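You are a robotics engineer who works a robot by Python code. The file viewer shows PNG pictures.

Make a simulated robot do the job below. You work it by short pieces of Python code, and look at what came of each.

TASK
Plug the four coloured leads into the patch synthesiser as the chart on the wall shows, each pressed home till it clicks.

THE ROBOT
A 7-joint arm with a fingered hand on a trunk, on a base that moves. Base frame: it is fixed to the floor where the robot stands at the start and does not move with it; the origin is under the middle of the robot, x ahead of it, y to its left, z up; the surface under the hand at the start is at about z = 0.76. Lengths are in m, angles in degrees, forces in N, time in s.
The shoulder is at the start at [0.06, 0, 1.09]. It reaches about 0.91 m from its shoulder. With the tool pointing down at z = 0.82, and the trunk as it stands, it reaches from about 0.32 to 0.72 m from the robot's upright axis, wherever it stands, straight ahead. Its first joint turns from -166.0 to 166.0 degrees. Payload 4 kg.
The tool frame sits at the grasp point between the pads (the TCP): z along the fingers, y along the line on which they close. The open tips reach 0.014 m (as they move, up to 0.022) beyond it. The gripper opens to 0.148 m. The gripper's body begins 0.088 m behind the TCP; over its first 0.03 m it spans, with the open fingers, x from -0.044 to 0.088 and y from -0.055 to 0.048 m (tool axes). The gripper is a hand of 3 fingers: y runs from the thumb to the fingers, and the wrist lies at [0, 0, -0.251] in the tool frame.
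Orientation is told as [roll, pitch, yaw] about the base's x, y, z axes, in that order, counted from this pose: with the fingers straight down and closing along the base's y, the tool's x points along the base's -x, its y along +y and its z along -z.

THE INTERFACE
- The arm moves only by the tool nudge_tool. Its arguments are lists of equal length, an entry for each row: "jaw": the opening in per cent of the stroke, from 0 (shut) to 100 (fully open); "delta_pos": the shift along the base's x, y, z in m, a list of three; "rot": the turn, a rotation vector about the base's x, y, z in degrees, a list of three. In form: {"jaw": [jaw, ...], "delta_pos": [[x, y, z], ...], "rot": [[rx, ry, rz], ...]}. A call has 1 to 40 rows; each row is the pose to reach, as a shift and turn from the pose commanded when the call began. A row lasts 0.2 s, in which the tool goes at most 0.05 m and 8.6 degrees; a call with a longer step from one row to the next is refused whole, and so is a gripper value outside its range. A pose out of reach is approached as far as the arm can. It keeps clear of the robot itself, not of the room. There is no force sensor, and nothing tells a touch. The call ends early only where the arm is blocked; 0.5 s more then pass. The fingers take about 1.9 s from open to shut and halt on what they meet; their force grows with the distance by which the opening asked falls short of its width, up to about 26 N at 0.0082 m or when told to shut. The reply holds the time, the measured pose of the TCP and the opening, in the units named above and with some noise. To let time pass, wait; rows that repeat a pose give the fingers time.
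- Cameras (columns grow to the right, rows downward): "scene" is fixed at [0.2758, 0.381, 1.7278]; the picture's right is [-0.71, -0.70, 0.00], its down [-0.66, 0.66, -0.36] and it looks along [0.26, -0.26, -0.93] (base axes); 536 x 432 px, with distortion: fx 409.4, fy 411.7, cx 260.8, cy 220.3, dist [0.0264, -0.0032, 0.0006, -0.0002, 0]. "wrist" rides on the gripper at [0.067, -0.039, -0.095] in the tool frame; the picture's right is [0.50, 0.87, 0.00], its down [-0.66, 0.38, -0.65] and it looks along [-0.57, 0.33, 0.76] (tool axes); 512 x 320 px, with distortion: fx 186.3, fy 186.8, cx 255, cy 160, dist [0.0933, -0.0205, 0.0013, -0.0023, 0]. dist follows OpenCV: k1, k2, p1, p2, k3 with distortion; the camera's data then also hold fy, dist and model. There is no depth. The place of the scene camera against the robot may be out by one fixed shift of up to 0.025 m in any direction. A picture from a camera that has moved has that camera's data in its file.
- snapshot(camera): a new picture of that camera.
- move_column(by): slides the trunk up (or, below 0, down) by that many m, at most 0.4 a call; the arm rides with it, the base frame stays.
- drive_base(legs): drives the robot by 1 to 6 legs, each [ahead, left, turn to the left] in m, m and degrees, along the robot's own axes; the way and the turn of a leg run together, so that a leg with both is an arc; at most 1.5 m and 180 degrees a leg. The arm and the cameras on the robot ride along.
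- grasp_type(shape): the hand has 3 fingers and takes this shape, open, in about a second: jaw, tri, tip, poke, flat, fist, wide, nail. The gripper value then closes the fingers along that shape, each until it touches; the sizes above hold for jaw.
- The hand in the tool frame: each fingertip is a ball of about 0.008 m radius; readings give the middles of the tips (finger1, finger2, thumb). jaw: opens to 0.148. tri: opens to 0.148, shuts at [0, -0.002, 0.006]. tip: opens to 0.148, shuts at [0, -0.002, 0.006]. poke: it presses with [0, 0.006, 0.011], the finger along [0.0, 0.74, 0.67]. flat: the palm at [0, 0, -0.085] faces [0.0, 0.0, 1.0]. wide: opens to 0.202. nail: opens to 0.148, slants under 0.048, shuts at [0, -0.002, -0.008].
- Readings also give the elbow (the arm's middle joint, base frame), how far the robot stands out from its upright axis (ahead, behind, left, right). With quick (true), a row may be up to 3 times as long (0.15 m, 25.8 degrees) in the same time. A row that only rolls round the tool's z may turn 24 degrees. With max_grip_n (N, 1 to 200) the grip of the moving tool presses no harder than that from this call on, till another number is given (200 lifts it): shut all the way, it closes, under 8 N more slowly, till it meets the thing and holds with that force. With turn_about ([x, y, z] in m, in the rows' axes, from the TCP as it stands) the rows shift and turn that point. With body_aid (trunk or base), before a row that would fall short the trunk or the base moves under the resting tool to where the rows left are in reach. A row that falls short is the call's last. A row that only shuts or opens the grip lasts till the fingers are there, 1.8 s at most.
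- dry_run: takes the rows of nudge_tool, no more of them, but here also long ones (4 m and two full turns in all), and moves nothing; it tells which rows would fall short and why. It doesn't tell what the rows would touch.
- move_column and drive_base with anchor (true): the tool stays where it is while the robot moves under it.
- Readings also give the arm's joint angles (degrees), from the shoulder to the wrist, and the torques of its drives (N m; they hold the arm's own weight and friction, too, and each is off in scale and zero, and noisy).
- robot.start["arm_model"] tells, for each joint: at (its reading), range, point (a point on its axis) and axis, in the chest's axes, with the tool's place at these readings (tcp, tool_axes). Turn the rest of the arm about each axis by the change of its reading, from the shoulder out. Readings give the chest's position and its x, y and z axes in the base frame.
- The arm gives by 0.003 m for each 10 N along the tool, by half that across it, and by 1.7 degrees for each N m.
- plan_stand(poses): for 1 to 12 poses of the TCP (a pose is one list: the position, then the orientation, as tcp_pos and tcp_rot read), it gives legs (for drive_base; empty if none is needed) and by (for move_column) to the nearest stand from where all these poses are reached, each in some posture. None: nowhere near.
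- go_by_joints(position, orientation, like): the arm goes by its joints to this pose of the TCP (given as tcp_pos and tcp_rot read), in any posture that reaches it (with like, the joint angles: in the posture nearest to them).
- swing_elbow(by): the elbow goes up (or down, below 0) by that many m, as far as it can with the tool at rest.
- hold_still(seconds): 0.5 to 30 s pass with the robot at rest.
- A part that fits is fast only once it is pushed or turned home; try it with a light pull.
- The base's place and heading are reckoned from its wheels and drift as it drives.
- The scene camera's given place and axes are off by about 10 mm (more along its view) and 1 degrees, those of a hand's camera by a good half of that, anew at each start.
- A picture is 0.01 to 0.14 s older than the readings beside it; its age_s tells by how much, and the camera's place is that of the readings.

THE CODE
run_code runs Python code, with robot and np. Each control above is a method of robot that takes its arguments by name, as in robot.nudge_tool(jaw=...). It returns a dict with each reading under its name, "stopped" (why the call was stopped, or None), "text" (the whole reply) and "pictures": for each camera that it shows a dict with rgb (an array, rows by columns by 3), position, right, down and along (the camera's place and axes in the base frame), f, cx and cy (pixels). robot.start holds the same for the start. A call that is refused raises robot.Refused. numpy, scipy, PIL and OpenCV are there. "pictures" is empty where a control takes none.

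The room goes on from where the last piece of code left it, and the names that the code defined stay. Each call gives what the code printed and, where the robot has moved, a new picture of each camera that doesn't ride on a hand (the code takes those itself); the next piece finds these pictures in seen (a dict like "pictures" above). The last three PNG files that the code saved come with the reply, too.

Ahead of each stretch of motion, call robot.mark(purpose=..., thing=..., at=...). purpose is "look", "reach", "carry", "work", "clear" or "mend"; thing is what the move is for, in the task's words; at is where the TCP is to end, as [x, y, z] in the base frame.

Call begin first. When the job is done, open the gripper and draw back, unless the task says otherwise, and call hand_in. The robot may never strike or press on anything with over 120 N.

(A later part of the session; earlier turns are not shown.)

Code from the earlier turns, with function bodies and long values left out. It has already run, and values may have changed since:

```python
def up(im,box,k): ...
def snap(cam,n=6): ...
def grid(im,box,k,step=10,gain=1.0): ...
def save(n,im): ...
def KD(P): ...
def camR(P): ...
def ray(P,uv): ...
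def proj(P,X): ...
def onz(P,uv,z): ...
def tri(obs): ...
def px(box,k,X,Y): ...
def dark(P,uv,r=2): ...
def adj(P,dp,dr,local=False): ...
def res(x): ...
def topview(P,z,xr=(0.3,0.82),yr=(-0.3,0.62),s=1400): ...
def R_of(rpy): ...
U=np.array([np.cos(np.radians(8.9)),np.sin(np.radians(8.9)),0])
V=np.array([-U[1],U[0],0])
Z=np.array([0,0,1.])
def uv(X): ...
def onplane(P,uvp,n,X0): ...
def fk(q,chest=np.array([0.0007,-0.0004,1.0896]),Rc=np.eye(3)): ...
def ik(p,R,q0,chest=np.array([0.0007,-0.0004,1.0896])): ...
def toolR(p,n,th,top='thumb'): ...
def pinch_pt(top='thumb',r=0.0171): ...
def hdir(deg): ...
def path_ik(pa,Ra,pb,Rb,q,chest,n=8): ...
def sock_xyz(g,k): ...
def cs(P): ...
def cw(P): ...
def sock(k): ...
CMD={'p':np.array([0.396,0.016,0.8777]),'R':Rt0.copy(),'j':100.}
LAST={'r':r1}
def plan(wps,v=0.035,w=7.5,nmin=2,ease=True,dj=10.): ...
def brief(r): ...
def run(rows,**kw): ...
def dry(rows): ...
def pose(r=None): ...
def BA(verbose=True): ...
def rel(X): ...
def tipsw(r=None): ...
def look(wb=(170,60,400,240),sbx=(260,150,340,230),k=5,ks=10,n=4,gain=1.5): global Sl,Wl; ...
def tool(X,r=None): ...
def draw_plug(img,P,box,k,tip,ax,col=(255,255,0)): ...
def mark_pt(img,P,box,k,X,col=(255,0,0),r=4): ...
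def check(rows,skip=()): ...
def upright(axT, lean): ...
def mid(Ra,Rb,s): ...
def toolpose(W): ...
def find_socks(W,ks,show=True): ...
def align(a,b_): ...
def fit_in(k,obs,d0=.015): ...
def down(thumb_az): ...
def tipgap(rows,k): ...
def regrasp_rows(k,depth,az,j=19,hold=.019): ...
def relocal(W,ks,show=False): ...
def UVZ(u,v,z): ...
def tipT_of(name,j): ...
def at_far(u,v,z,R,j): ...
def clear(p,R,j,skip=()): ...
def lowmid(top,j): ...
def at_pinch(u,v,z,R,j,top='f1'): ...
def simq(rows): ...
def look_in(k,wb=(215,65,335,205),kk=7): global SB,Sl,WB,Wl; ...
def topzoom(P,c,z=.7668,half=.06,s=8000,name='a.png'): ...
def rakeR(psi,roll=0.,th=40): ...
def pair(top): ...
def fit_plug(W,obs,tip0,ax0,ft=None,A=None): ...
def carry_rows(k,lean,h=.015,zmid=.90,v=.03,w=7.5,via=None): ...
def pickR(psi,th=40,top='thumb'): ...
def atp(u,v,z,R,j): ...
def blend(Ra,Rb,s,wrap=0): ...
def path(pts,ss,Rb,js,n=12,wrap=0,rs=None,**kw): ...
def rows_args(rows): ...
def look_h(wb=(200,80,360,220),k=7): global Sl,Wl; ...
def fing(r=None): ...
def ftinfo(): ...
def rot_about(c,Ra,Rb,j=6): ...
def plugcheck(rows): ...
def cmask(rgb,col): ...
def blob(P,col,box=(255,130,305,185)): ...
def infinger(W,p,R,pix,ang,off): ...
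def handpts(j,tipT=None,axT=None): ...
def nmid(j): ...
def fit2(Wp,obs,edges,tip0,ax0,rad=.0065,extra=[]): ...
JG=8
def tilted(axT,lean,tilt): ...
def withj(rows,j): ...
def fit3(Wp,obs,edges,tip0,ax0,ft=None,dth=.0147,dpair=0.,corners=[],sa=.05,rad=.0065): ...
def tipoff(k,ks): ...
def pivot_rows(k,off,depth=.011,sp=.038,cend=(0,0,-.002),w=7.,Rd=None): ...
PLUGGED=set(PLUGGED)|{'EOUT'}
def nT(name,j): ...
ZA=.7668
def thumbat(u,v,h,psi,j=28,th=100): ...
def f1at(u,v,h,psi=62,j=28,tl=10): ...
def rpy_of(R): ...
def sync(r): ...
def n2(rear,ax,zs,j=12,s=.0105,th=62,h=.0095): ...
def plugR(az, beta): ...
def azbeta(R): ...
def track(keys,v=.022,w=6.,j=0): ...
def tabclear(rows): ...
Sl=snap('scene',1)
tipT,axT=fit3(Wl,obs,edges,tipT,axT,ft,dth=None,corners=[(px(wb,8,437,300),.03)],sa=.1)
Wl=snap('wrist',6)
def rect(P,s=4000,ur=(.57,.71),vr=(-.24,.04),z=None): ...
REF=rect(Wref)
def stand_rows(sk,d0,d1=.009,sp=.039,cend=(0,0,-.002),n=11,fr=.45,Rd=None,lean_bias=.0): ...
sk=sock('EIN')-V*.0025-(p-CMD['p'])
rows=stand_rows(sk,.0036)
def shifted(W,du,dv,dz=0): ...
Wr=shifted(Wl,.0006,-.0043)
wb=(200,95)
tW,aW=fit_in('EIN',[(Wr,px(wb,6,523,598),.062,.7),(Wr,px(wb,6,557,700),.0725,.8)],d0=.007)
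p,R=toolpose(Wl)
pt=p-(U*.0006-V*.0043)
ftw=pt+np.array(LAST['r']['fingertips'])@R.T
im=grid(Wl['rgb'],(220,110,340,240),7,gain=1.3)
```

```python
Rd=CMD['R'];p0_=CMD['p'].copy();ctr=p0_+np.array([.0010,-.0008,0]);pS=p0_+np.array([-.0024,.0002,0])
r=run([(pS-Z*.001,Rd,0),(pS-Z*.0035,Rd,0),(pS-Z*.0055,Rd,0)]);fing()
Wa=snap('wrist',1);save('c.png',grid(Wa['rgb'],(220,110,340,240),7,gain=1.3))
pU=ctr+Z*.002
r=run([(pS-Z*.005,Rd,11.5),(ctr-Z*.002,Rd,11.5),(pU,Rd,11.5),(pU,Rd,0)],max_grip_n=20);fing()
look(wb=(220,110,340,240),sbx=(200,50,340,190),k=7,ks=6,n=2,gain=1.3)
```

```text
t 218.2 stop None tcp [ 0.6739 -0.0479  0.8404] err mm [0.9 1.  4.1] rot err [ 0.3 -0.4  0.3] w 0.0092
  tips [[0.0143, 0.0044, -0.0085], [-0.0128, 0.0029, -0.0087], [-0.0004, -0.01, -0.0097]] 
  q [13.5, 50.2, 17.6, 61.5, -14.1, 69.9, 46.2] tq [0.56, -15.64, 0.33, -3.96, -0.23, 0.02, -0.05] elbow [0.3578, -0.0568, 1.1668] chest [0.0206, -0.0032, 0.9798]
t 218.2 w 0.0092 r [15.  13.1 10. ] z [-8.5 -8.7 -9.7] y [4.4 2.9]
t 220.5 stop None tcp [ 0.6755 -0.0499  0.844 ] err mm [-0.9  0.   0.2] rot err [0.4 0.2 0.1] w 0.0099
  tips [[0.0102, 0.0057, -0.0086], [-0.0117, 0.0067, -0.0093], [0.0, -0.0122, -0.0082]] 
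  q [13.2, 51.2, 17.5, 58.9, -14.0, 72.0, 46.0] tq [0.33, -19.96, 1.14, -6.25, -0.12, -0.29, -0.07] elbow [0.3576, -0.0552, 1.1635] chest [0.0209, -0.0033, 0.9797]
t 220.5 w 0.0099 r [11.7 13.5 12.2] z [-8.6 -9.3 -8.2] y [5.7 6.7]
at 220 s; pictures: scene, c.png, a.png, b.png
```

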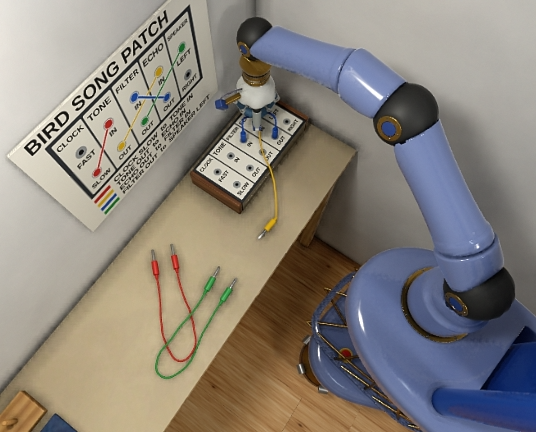

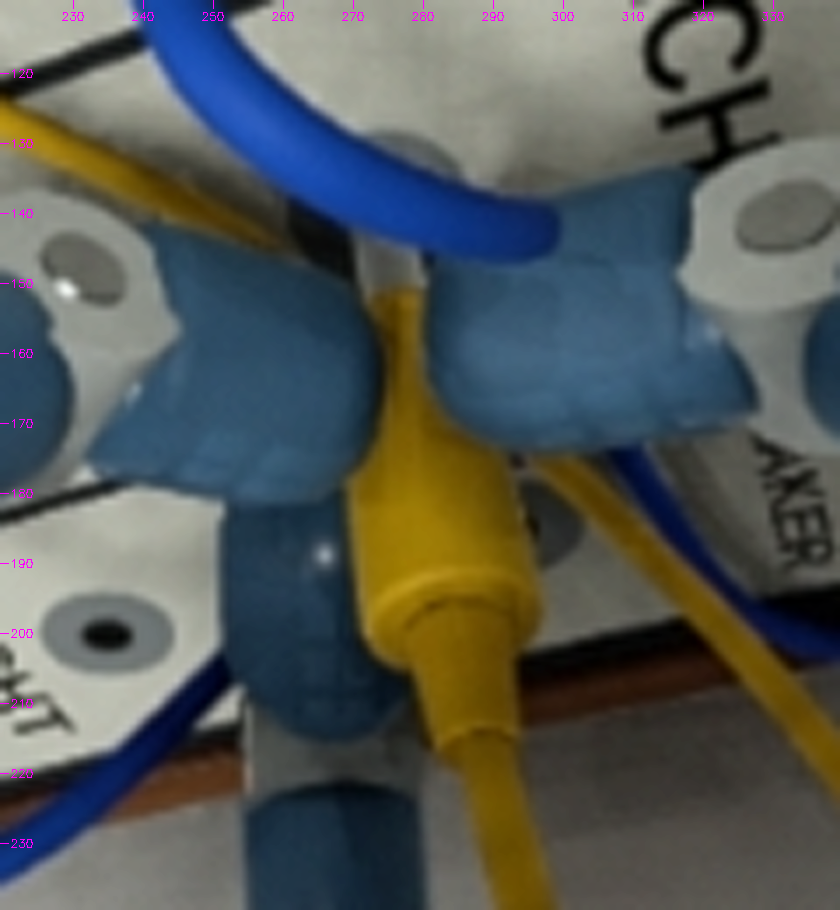

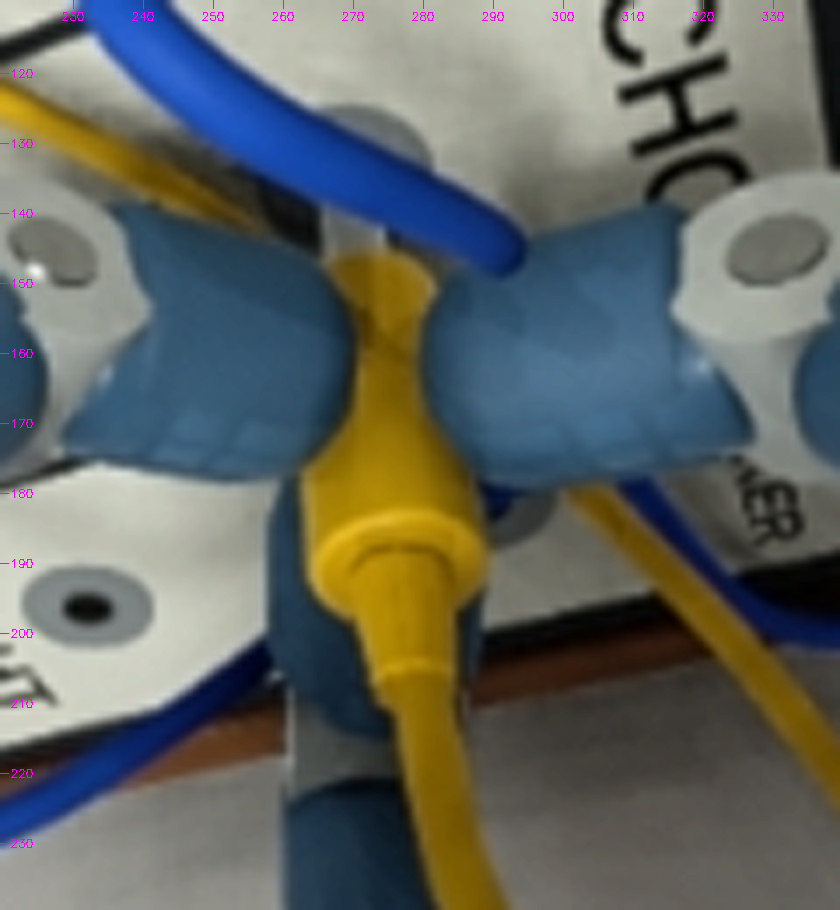

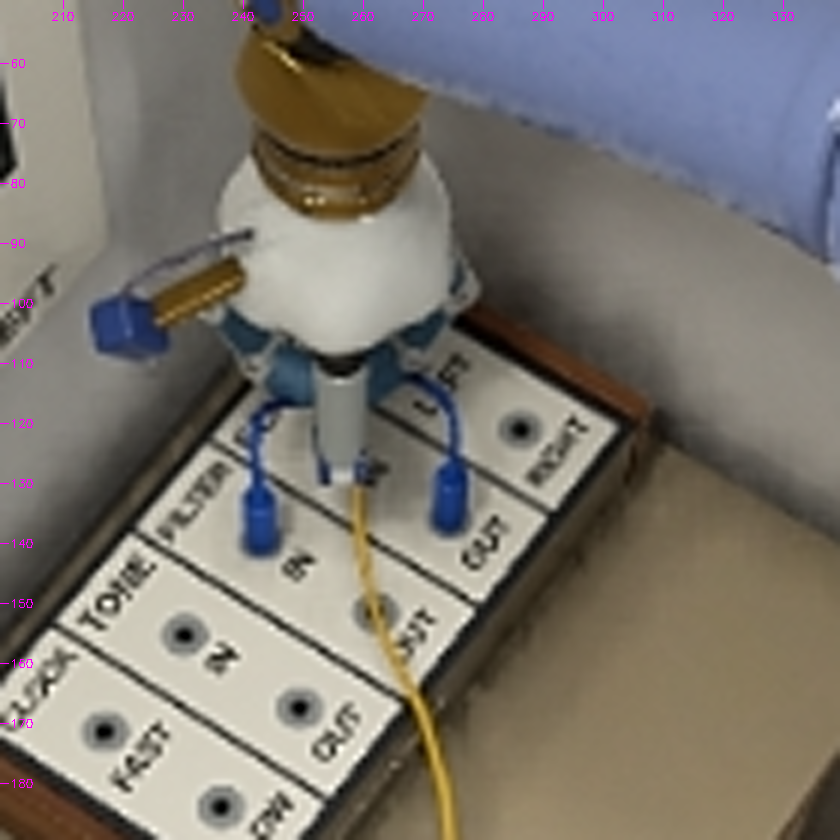

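```python
zs=[.004,.010,.016,.021,.025,.028,.0305,.032]
r=run([(pU-Z*d,Rd,0) for d in zs]);fing()
look(wb=(220,110,340,240),sbx=(200,50,340,190),k=7,ks=6,n=2,gain=1.3)
save('c.png',np.vstack([REF,rect(cw(Wl))]))
```

```text
t 222.2 stop None tcp [ 0.6757 -0.0493  0.8239] err mm [-0.7  0.6 12.1] rot err [ 0.3 -0.3  0.1] w 0.0106
  tips [[0.0103, 0.0056, -0.0104], [-0.0117, 0.0067, -0.0093], [0.0, -0.0122, -0.0082]] 
  q [13.1, 52.2, 17.0, 61.0, -14.1, 68.5, 46.2] tq [1.95, -7.14, -2.16, -0.24, -0.85, -0.37, -0.06] elbow [0.3592, -0.0569, 1.1605] chest [0.0184, -0.0019, 0.9781]
t 222.2 w 0.0106 r [11.7 13.5 12.2] z [-10.4  -9.3  -8.2] y [5.6 6.7]
at 222 s; pictures: scene, a.png, b.png, c.png
```

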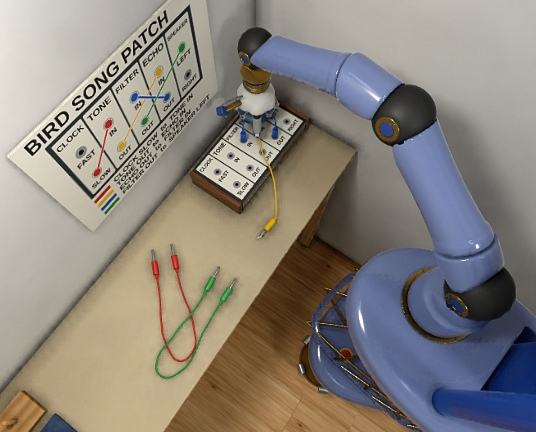

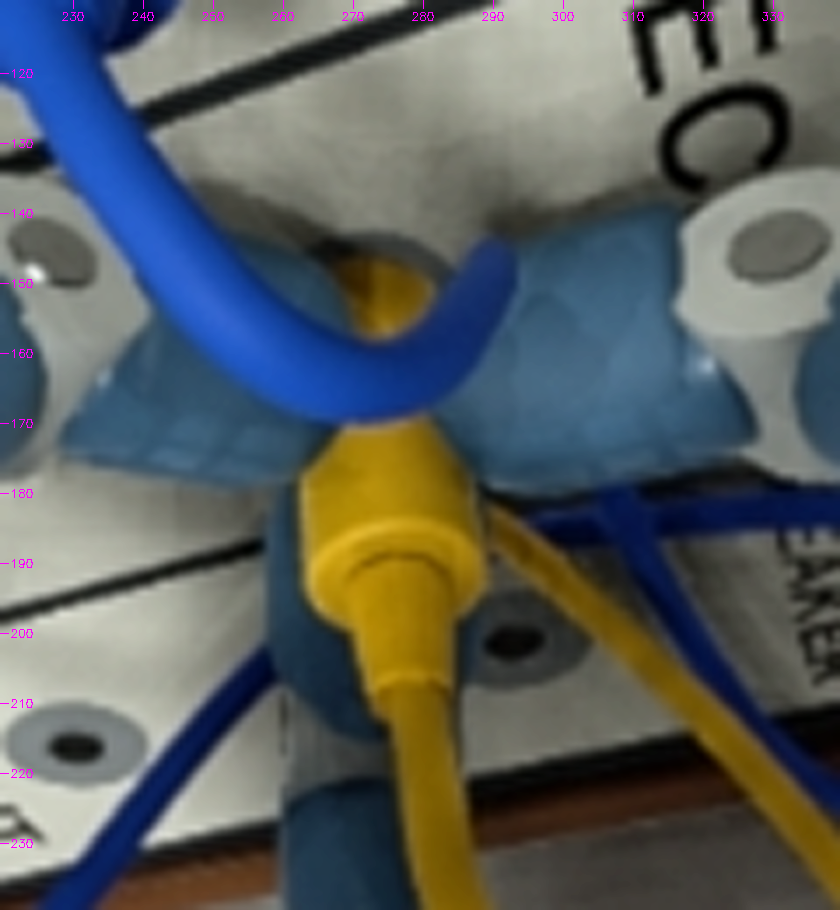

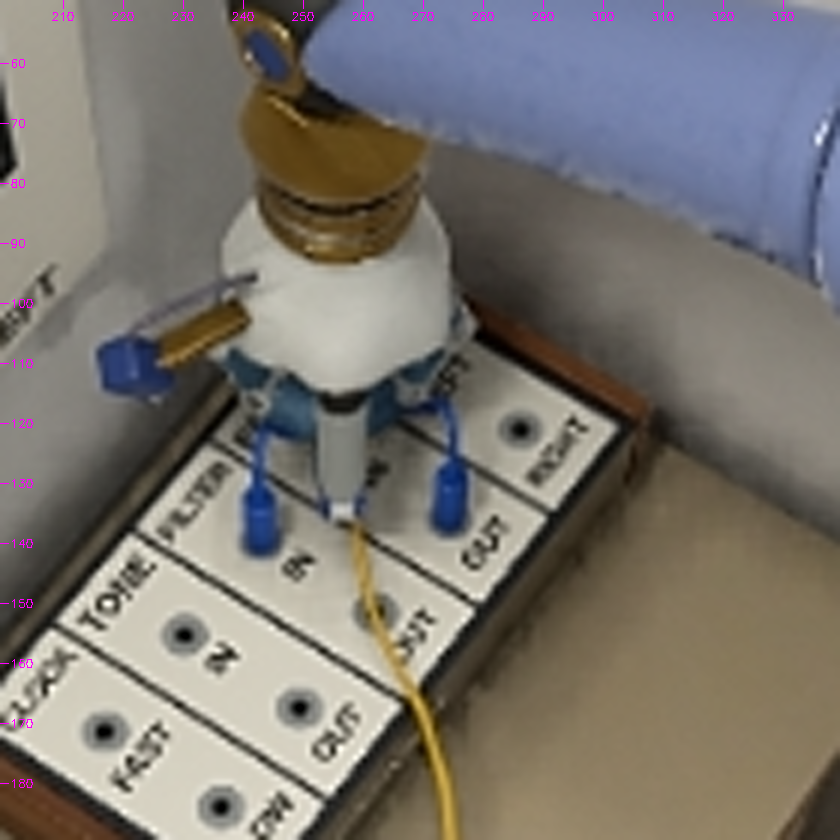

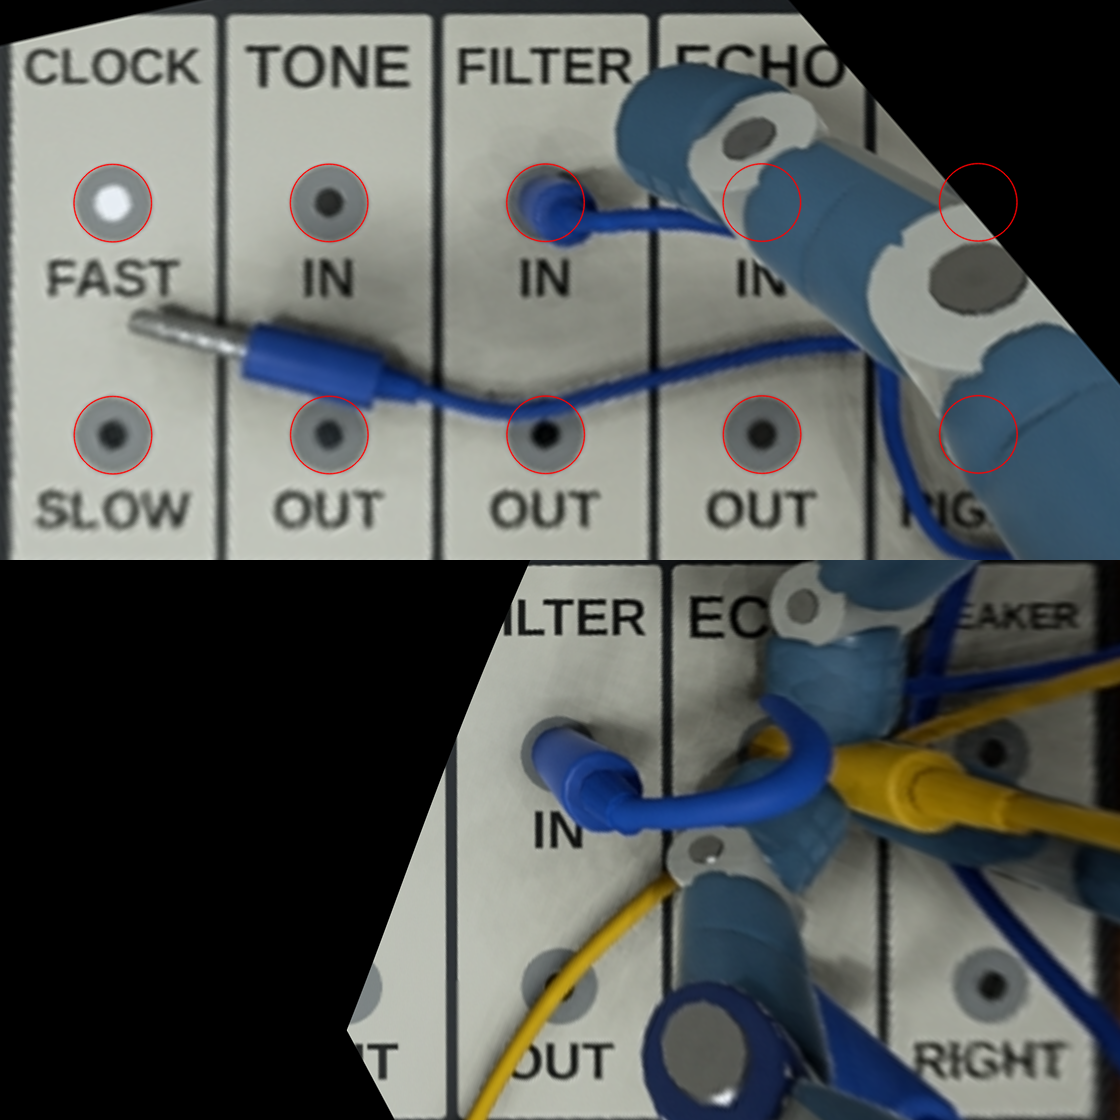

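```python
pH=CMD['p'].copy()
r=run([(pH+Z*.007,Rd,0),(pH+Z*.0155,Rd,0)]);fing()
look(wb=(220,110,340,240),sbx=(240,195,300,255),k=7,ks=14,n=4,gain=1.3)
```

```text
t 222.9 stop None tcp [ 0.6752 -0.0499  0.824 ] err mm [-1.2  0.  -3.3] rot err [0.3 0.4 0.2] w 0.0087
  tips [[0.0115, 0.0062, -0.0093], [-0.0102, 0.0064, -0.0077], [0.0005, -0.0114, -0.0079]] 
  q [13.1, 52.0, 16.9, 60.7, -13.9, 69.4, 46.0] tq [1.95, -23.81, -0.08, -8.78, -0.72, 0.0, -0.1] elbow [0.3592, -0.0569, 1.1605] chest [0.0207, -0.0033, 0.9788]
t 222.9 w 0.0087 r [13.1 12.  11.4] z [-9.3 -7.7 -7.9] y [6.2 6.4]
at 223 s; pictures: scene, a.png, b.png
```

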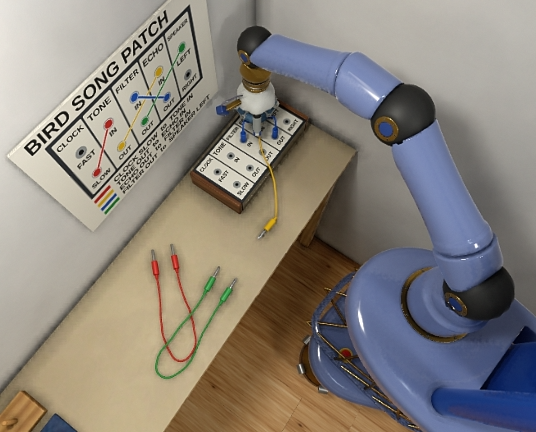

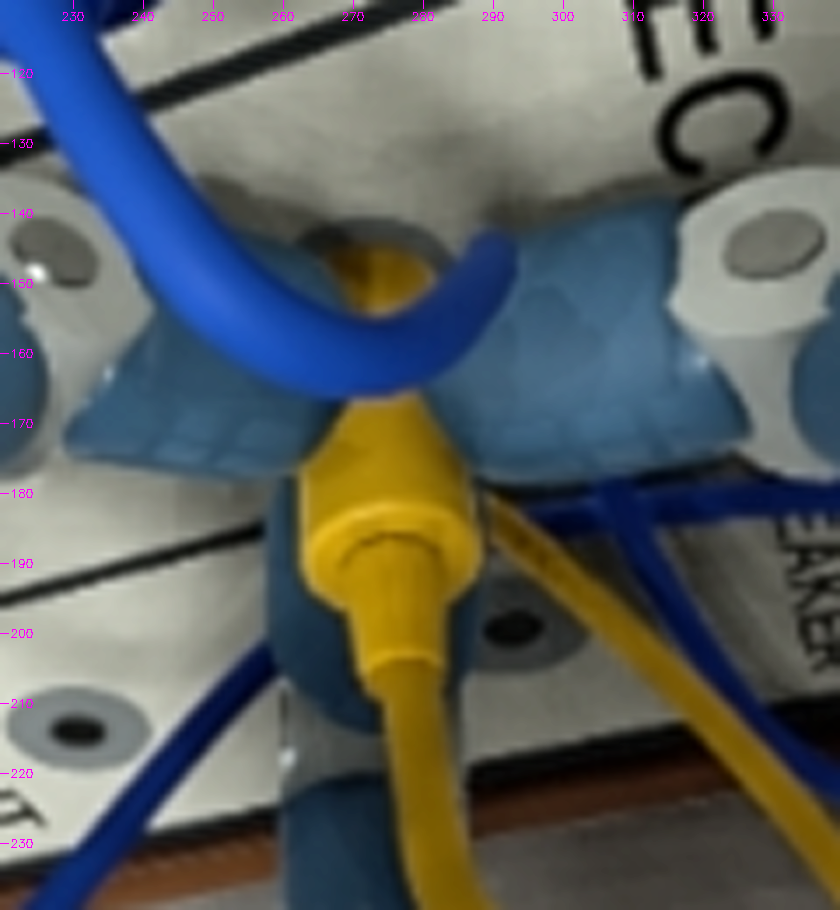

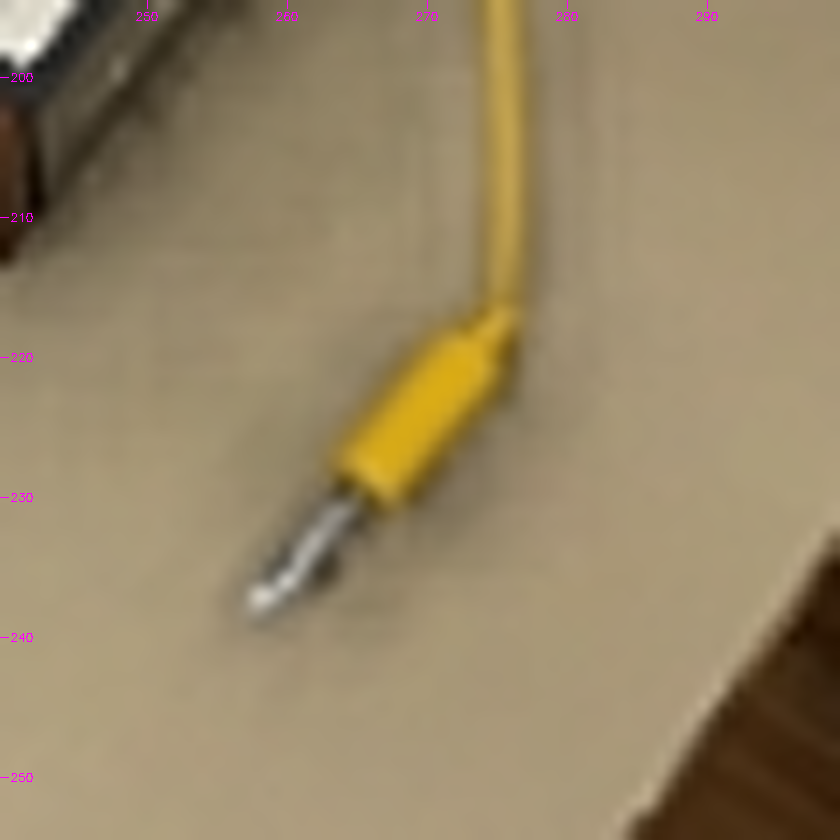

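```python
PLUGGED|={'EIN'}
DR=U*.0007-V*.003     # drift of the readings since the drive
S=cs(Sl);sb=(240,195)
tB,fB,rB=[onz(S,px(sb,14,*a),ZA)[0]+DR for a in [(262,602),(362,485),(472,352)]]
axB=(tB-rB)/np.linalg.norm(tB-rB);print(uv(tB),uv(rB),np.linalg.norm(tB-rB),np.degrees(np.arctan2(axB[1],axB[0])))
cB,RB=n2(rB,axB,.7605,s=.014,h=.0078);preB=cB+Z*.035
check([(cB,RB,21)])
p0_=CMD['p'].copy()
rows=[(p0_-Z*.002,Rd,8),(p0_-Z*.001,Rd,19)]
sv=dict(CMD);CMD['j']=19
rows+=path([p0_+Z*.045,p0_+Z*.095-U*.02+V*.015,preB*.55+p0_*.45+Z*.115,preB+Z*.035,preB],[.16,.32,.62,.9,1],RB,[19,20,21,21,21],n=20,rs=[0,.08,.6,.97,1],v=.035)
CMD.update(sv)
check(rows[2:]);print(simq(rows))
robot.mark(purpose='reach',thing='second plug of the yellow lead',at=[float(x) for x in cB])
r=run(rows,max_grip_n=5);fing()
look(wb=(190,70,390,230),sbx=(200,50,340,250),k=5,ks=5,gain=1.3)
save('c.png',grid(Wl['rgb'],(0,0,512,320),2,step=40,gain=1.2))
```

```text
[0.4904 0.0756 0.7668] [0.4867 0.0169 0.7668] 0.05885134442487728 95.319281478039
rows 1 {'table': (-2, 0, 0), 'back': (173, 0, 21), 'right': (160, 0, 20), 'box': (15, 0, 3), 'FIN': (131, 0, 3), 'EOUT': (127, 0, 18), 'EIN': (168, 0, 3)}
rows 14 {'table': (33, 13, 0), 'back': (16, 0, 3), 'right': (57, 0, 9), 'box': (17, 13, 3), 'FIN': (19, 0, 13), 'EOUT': (29, 0, 13), 'EIN': (4, 0, 12)}
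[  2.  27.   3. 117.  39.  46.  55.]
t 226.5 stop None tcp [0.4751 0.1158 0.8017] err mm [-0.8 -1.1  1.1] rot err [0.2 0.  0.2] w 0.03
  tips [[0.0196, 0.0116, -0.0072], [-0.0214, 0.0117, -0.0084], [-0.0002, -0.023, -0.0079]] 
  q [21.9, 29.6, 26.4, 116.5, 24.0, 41.0, 67.4] tq [0.26, -12.78, 1.67, -3.92, 0.36, 0.1, -0.12] elbow [0.2671, -0.0607, 1.2553] chest [0.0186, -0.0015, 0.9783]
t 226.5 w 0.03 r [22.8 24.4 23. ] z [-7.2 -8.4 -7.9] y [11.6 11.7]
at 227 s; pictures: scene, a.png, b.png, c.png
```

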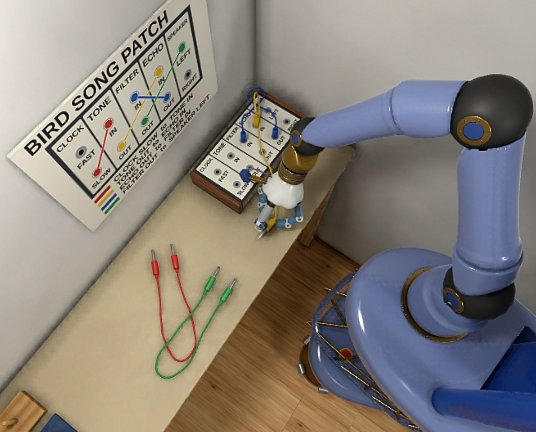

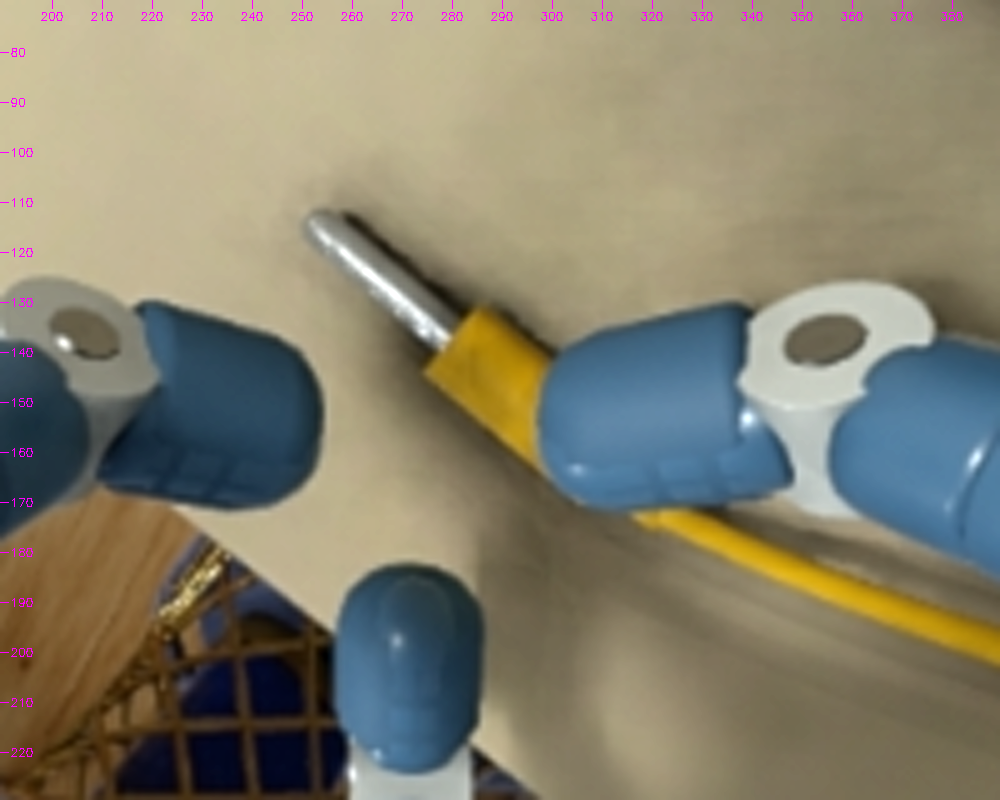

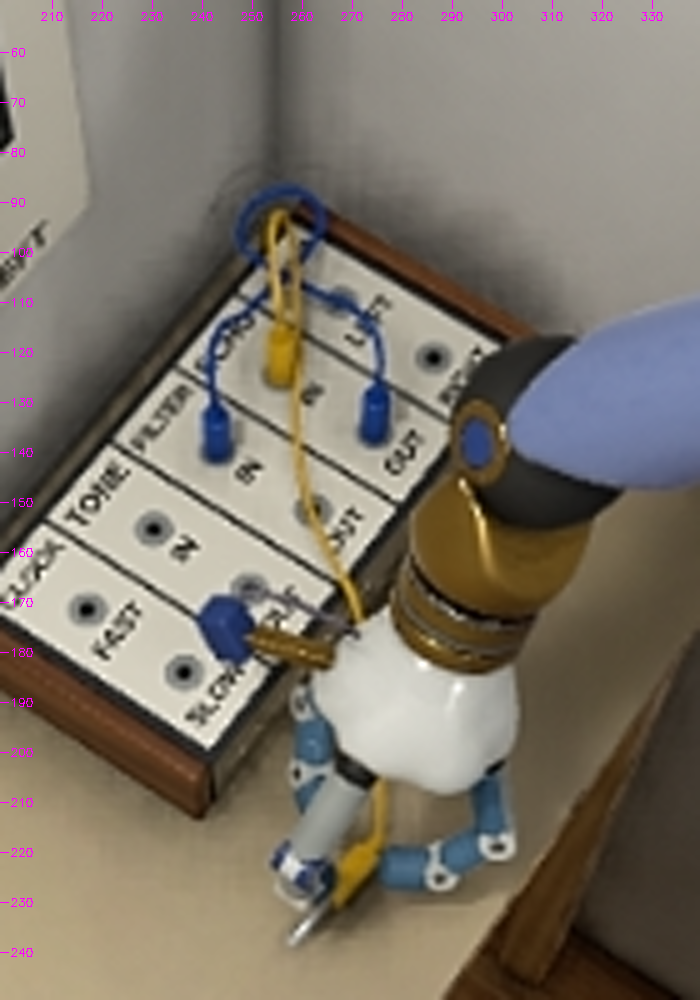

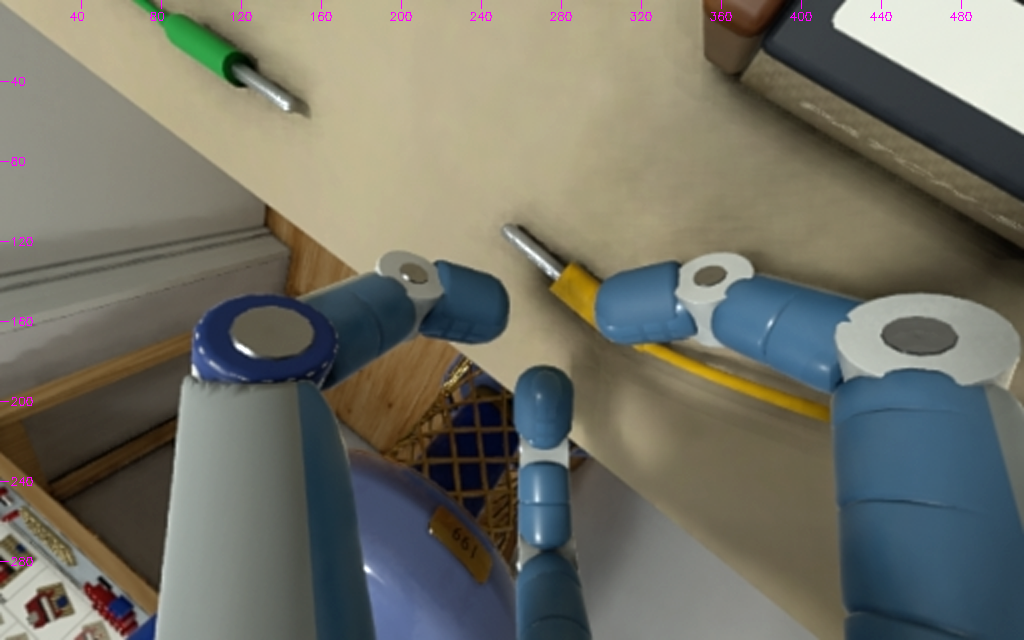

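```python
W=cw(Wl);wb=(190,70);p,R=toolpose(Wl);dpc=p-CMD['p']
tB=onz(W,px(wb,5,323,227),ZA)[0];fB=onz(W,px(wb,5,452,340),ZA)[0];eB=onz(W,px(wb,5,655,514),ZA)[0]
print(uv(tB),uv(fB),uv(eB),np.linalg.norm(tB-fB),np.linalg.norm(tB-eB),dpc)
axB=(tB-fB)/np.linalg.norm(tB-fB);print(np.degrees(np.arctan2(axB[1],axB[0])))
axB=axB+hdir(95.3);axB/=np.linalg.norm(axB)
rB=fB-axB*.032-dpc*[1,1,0]
def pick(rear,ax,zs,s=.013,th=62):
    c,R=n2(rear,ax,zs,s=s,h=.0078,th=th);check([(c,R,21)])
    d=CMD['p'][2]-c[2]
    rows=[(c+Z*h,R,21) for h in (.024,.013,.005,.0015,0) if h<d-.004]
    r=run(rows);fing();print((tipsw()[:,2]-zs).round(4))
    r=run([(c,R,0)],max_grip_n=5);fing();print((tipsw()[:,2]-zs).round(4))
    global Wa,fta
    Wa=snap('wrist',2);fta=np.array(r['fingertips']);save('c.png',grid(Wa['rgb'],(210,100,370,230),6,gain=1.4))
    return c,R
def lift(c,R,k,what):
    robot.mark(purpose='carry',thing=what,at=[float(x) for x in sock(k)+Z*.05])
    r=run([(c-Z*.001,R,0),(c+Z*.007,R,0),(c+Z*.015,R,0),(c+Z*.023,R,0)]);fing()
cB,RB=pick(rB,axB,.7600);lift(cB,RB,'TOUT','second plug of the yellow lead, to TONE OUT')
look(wb=(210,100,370,230),sbx=(235,190,305,260),k=6,ks=12,gain=1.4,n=3)
```

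```text
[0.4918 0.0763 0.7668] [0.4894 0.0493 0.7668] [0.486  0.0086 0.7668] 0.027029597787193205 0.06789347714116412 [0.0007 0.0001 0.0004]
93.85031778847095
rows 1 {'table': (-3, 0, 0), 'back': (173, 0, 21), 'right': (160, 0, 20), 'box': (16, 0, 3), 'FIN': (132, 0, 3), 'EOUT': (127, 0, 18), 'EIN': (168, 0, 3)}
t 227.8 stop None tcp [0.4763 0.1156 0.7678] err mm [ 0.5 -0.8  2.7] rot err [ 0.2  0.  -0.2] w 0.0303
  tips [[0.0196, 0.0116, -0.0072], [-0.0216, 0.0101, -0.0079], [-0.0002, -0.023, -0.0079]] 
  q [21.4, 34.2, 25.7, 117.4, 24.5, 35.6, 65.5] tq [-0.55, -12.73, 1.45, -4.04, 0.19, 0.07, -0.07] elbow [0.2845, -0.0671, 1.2385] chest [0.0185, -0.0017, 0.9784]
t 227.8 w 0.0303 r [22.8 23.8 23. ] z [-7.2 -7.9 -7.9] y [11.6 10.1]
[0.0087 0.01   0.0256]
t 229.2 stop None tcp [0.4765 0.1158 0.7674] err mm [ 0.7 -0.6  2.3] rot err [ 0.2  0.  -0.2] w 0.0146
  tips [[0.013, 0.0066, -0.0074], [-0.0135, 0.0074, -0.0074], [0.0005, -0.0149, -0.0085]] 
  q [21.4, 34.3, 25.7, 117.4, 24.5, 35.5, 65.5] tq [-0.13, -12.93, 1.85, -3.76, 0.28, 0.19, -0.08] elbow [0.2877, -0.0666, 1.238] chest [0.0186, -0.0016, 0.9783]
t 229.2 w 0.0146 r [14.6 15.4 14.9] z [-7.4 -7.4 -8.5] y [6.6 7.4]
[0.0108 0.0104 0.0219]
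t 230.5 stop None tcp [0.4758 0.1158 0.7886] err mm [ 0.  -0.6  0.5] rot err [ 0.2  0.  -0.2] w 0.0145
  tips [[0.013, 0.0066, -0.0074], [-0.0135, 0.0074, -0.0074], [0.0005, -0.0149, -0.0085]] 
  q [21.5, 30.9, 25.8, 117.2, 24.8, 38.7, 66.8] tq [0.37, -13.44, 1.74, -3.9, 0.41, 0.19, -0.09] elbow [0.2707, -0.0618, 1.2498] chest [0.0187, -0.0016, 0.9783]
t 230.5 w 0.0145 r [14.6 15.4 14.9] z [-7.4 -7.4 -8.5] y [6.6 7.4]
at 230 s; pictures: scene, c.png, a.png, b.png
```

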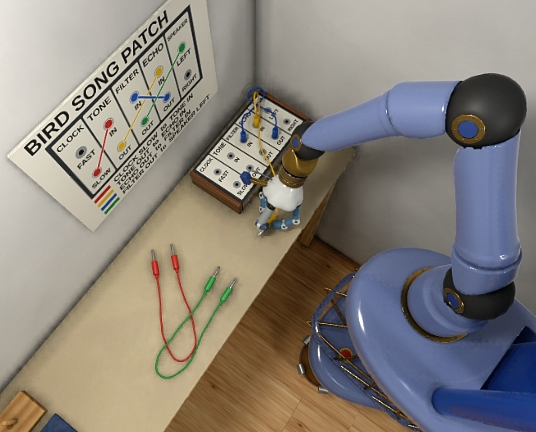

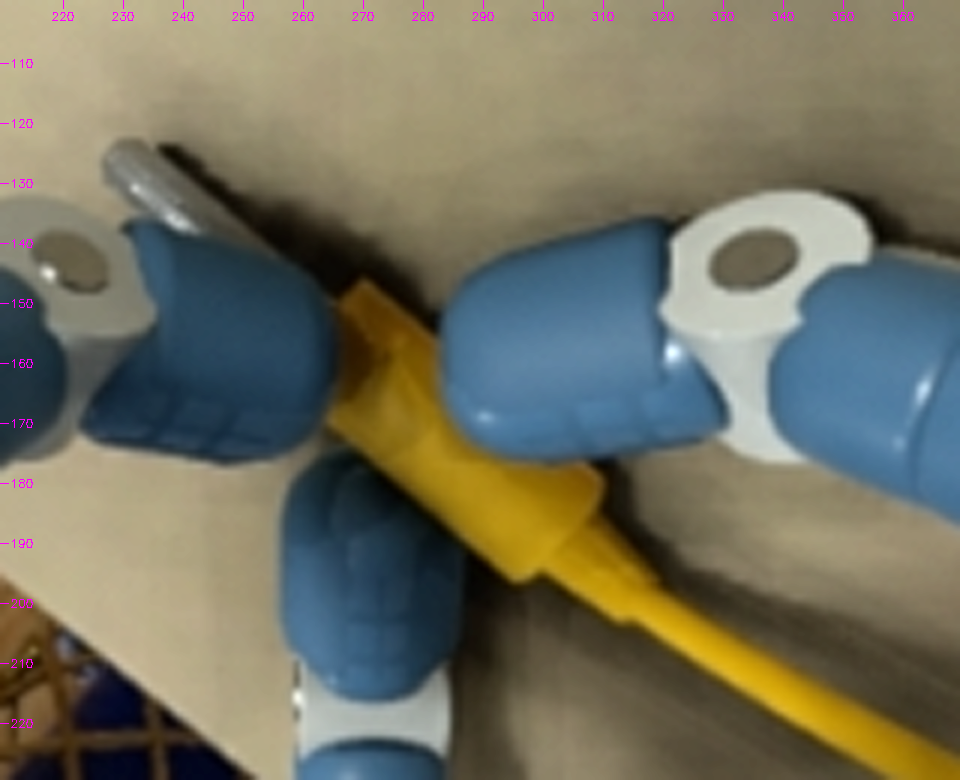

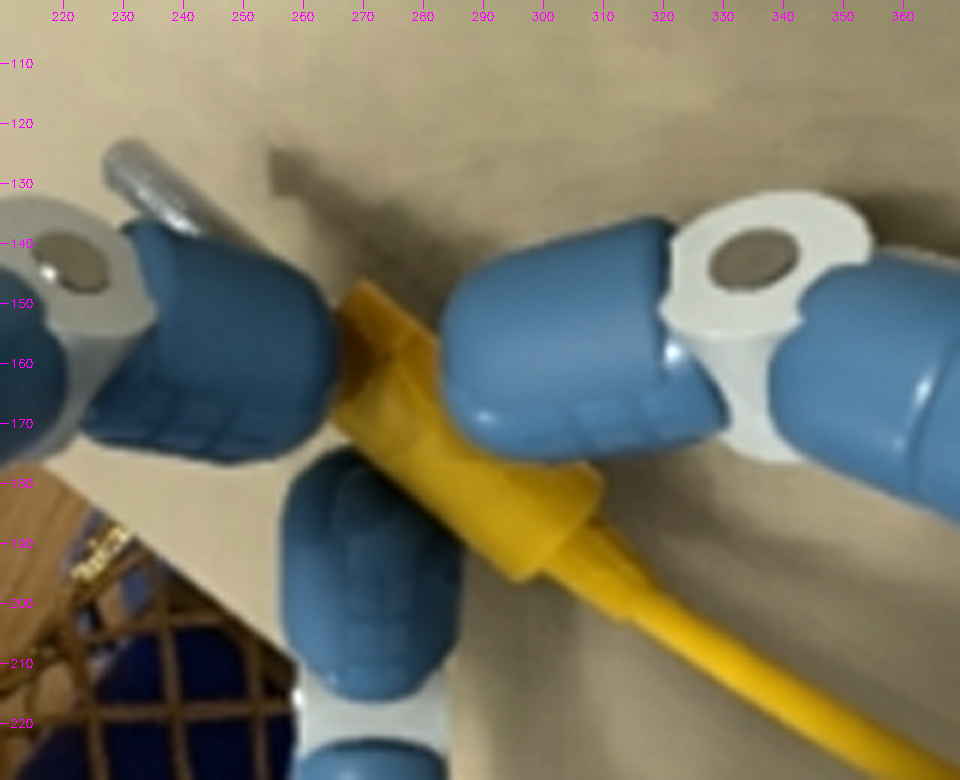

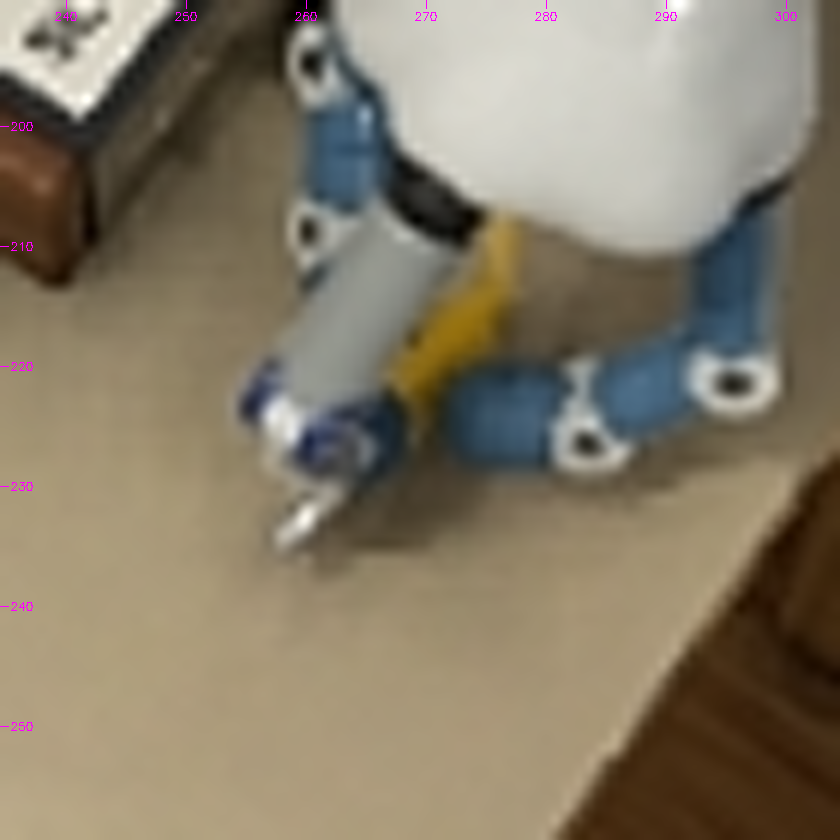

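```python
def fit_table(tip_px,rear_px,zs,wb=(210,100),k=6):
    W=cw(Wa);p,R=toolpose(Wa);p=p.copy()
    tf=onz(W,px(wb,k,*tip_px),zs+.0065)[0];rf=onz(W,px(wb,k,*rear_px),zs+.0065)[0]
    a=R.T@(tf-rf)/np.linalg.norm(tf-rf);t=R.T@(tf-p)+a*.003
    print('on table: length',round(np.linalg.norm(tf-rf)*1000,1),t,a,(np.linalg.norm(np.cross(fta-t,a),axis=1)*1000).round(1));return t,a
tip0,ax0=fit_table((129,167),(560,531),.7605)
W=cw(Wl);wb=(210,100);ft=np.array(LAST['r']['fingertips'])
obs=[(W,px(wb,6,129,168),.003,.6),(W,px(wb,6,560,531),.062,.8),(W,px(wb,6,644,602),.0725,.9)]
edges=[px(wb,6,*e) for e in [(370,286),(435,340),(597,473),(335,428),(430,508),(512,576)]]
tipT,axT=fit3(Wl,obs,edges,tip0,ax0,ft,dth=None,corners=[(px(wb,6,362,280),.03)],sa=.02);ftinfo()
def SK(k): return sock(k)+DR
az0,b0=azbeta(CMD['R']);print(az0,b0)
for az in (140,155,165):
    for beta in (84,80,76):
        Rx=plugR(az,beta);print(az,beta,end=' ');check([(sock('TOUT')-Rx@tipT,Rx,JG)])
Ri=plugR(155,80);ti=SK('TOUT')+Z*.016-Ri@tipT;u0,v0,z0=uv(CMD['p'])
rows=track([(CMD['p'].copy(),az0,b0),(UVZ(u0,v0-.002,z0+.05),az0+6,10),(UVZ(.535,.005,.905),130,48),(ti+Z*.020-U*.012,153,77),(ti,155,80)],v=.024,w=7)
check(withj(rows,JG));plugcheck(rows);print(simq(rows));dry(rows)
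```

```text
on table: length 58.7 [-0.0001 -0.0333  0.0168] [ 0.0005 -0.8816  0.472 ] [13.3 13.6 13.6]
tip [ 0.     -0.0335  0.0167] ax [-0.0039 -0.8789  0.4771] res [-0.5 -0.6  0.4  0.4  0.2  0.1  1.2  1.3  2.   1.9  1.5  0.7 -0.   0.5 -1. ] sd [0.5 0.4 0.8] moved mm [ 0.1 -0.2 -0.1]
  tips along [46.8 47.4 28.4] across [ -2.   -1.7 -13.3] dist [13.  13.8 13.3]
94.80099529417194 0.4937642429848647
140 84 rows 1 {'table': (58, 0, 15), 'back': (108, 0, 3), 'right': (204, 0, 9), 'box': (5, 0, 15), 'FIN': (61, 0, 0), 'EOUT': (76, 0, 7), 'EIN': (103, 0, 6)}
140 80 rows 1 {'table': (63, 0, 15), 'back': (104, 0, 3), 'right': (199, 0, 9), 'box': (9, 0, 15), 'FIN': (58, 0, 0), 'EOUT': (72, 0, 7), 'EIN': (100, 0, 7)}
140 76 rows 1 {'table': (66, 0, 13), 'back': (100, 0, 3), 'right': (195, 0, 9), 'box': (12, 0, 13), 'FIN': (55, 0, 0), 'EOUT': (68, 0, 7), 'EIN': (95, 0, 7)}
155 84 rows 1 {'table': (58, 0, 15), 'back': (120, 0, 1), 'right': (192, 0, 9), 'box': (7, 0, 14), 'FIN': (61, 0, 6), 'EOUT': (70, 0, 7), 'EIN': (96, 0, 7)}
155 80 rows 1 {'table': (63, 0, 15), 'back': (116, 0, 3), 'right': (188, 0, 9), 'box': (10, 0, 13), 'FIN': (58, 0, 6), 'EOUT': (67, 0, 7), 'EIN': (92, 0, 7)}
155 76 rows 1 {'table': (66, 0, 13), 'back': (111, 0, 3), 'right': (185, 0, 9), 'box': (12, 0, 13), 'FIN': (54, 0, 6), 'EOUT': (64, 0, 7), 'EIN': (88, 0, 7)}
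165 84 rows 1 {'table': (58, 0, 15), 'back': (124, 0, 1), 'right': (185, 0, 9), 'box': (8, 0, 14), 'FIN': (59, 0, 6), 'EOUT': (67, 0, 7), 'EIN': (91, 0, 7)}
165 80 rows 1 {'table': (63, 0, 15), 'back': (120, 0, 1), 'right': (183, 0, 9), 'box': (10, 0, 13), 'FIN': (56, 0, 6), 'EOUT': (64, 0, 7), 'EIN': (87, 0, 7)}
165 76 rows 1 {'table': (66, 0, 13), 'back': (116, 0, 1), 'right': (180, 0, 9), 'box': (12, 0, 13), 'FIN': (51, 0, 7), 'EOUT': (62, 0, 8), 'EIN': (84, 0, 7)}
rows 17 {'table': (34, 0, 0), 'back': (115, 16, 3), 'right': (166, 0, 20), 'box': (20, 0, 3), 'FIN': (58, 16, 6), 'EOUT': (68, 16, 7), 'EIN': (93, 16, 7)}
plug clearance [32, 54, 70, 77, 81, 83, 83, 81, 77, 72, 64, 56, 48, 41, 35, 22, 13]
[ -22.   23.   -2.  123. -102.   34.  137.]
every row is in reach
fingertips at the last pose, as now bent (base frame): [[0.613, 0.057, 0.879], [0.602, 0.033, 0.879], [0.594, 0.051, 0.863]]
at 230 s; pictures: scene
```

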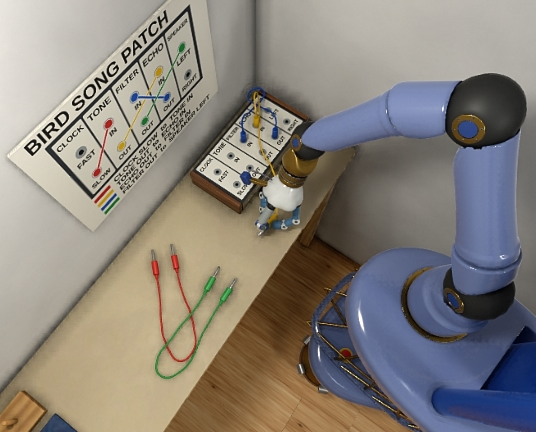

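```python
r=run(rows);fing();look_in('TOUT',wb=(185,90,345,220),kk=5)
save('c.png',grid(Sl['rgb'],(180,60,360,280),4,step=20))
```

```text
t 234.3 stop None tcp [0.6081 0.0448 0.8679] err mm [-0.7 -0.2  0.4] rot err [0.2 0.2 0.2] w 0.0137
  tips [[0.013, 0.0066, -0.0074], [-0.0118, 0.0077, -0.0083], [-0.0002, -0.0138, -0.0092]] 
  q [-18.5, 22.8, 1.9, 123.5, -101.5, 34.8, 135.7] tq [0.55, -12.97, -0.39, -4.57, -0.38, 0.59, -0.02] elbow [0.2339, 0.0523, 1.2764] chest [0.0187, -0.0016, 0.9783]
t 234.3 w 0.0137 r [14.6 14.1 13.8] z [-7.4 -8.3 -9.2] y [6.6 7.7]
axis [-0.1652  0.0764 -0.9833] tip-sock mm [ 1.2 -2.8 16.9] pic-cmd [ 0.3 -0.1  0.9]
at 234 s; pictures: scene, a.png, b.png, c.png
```

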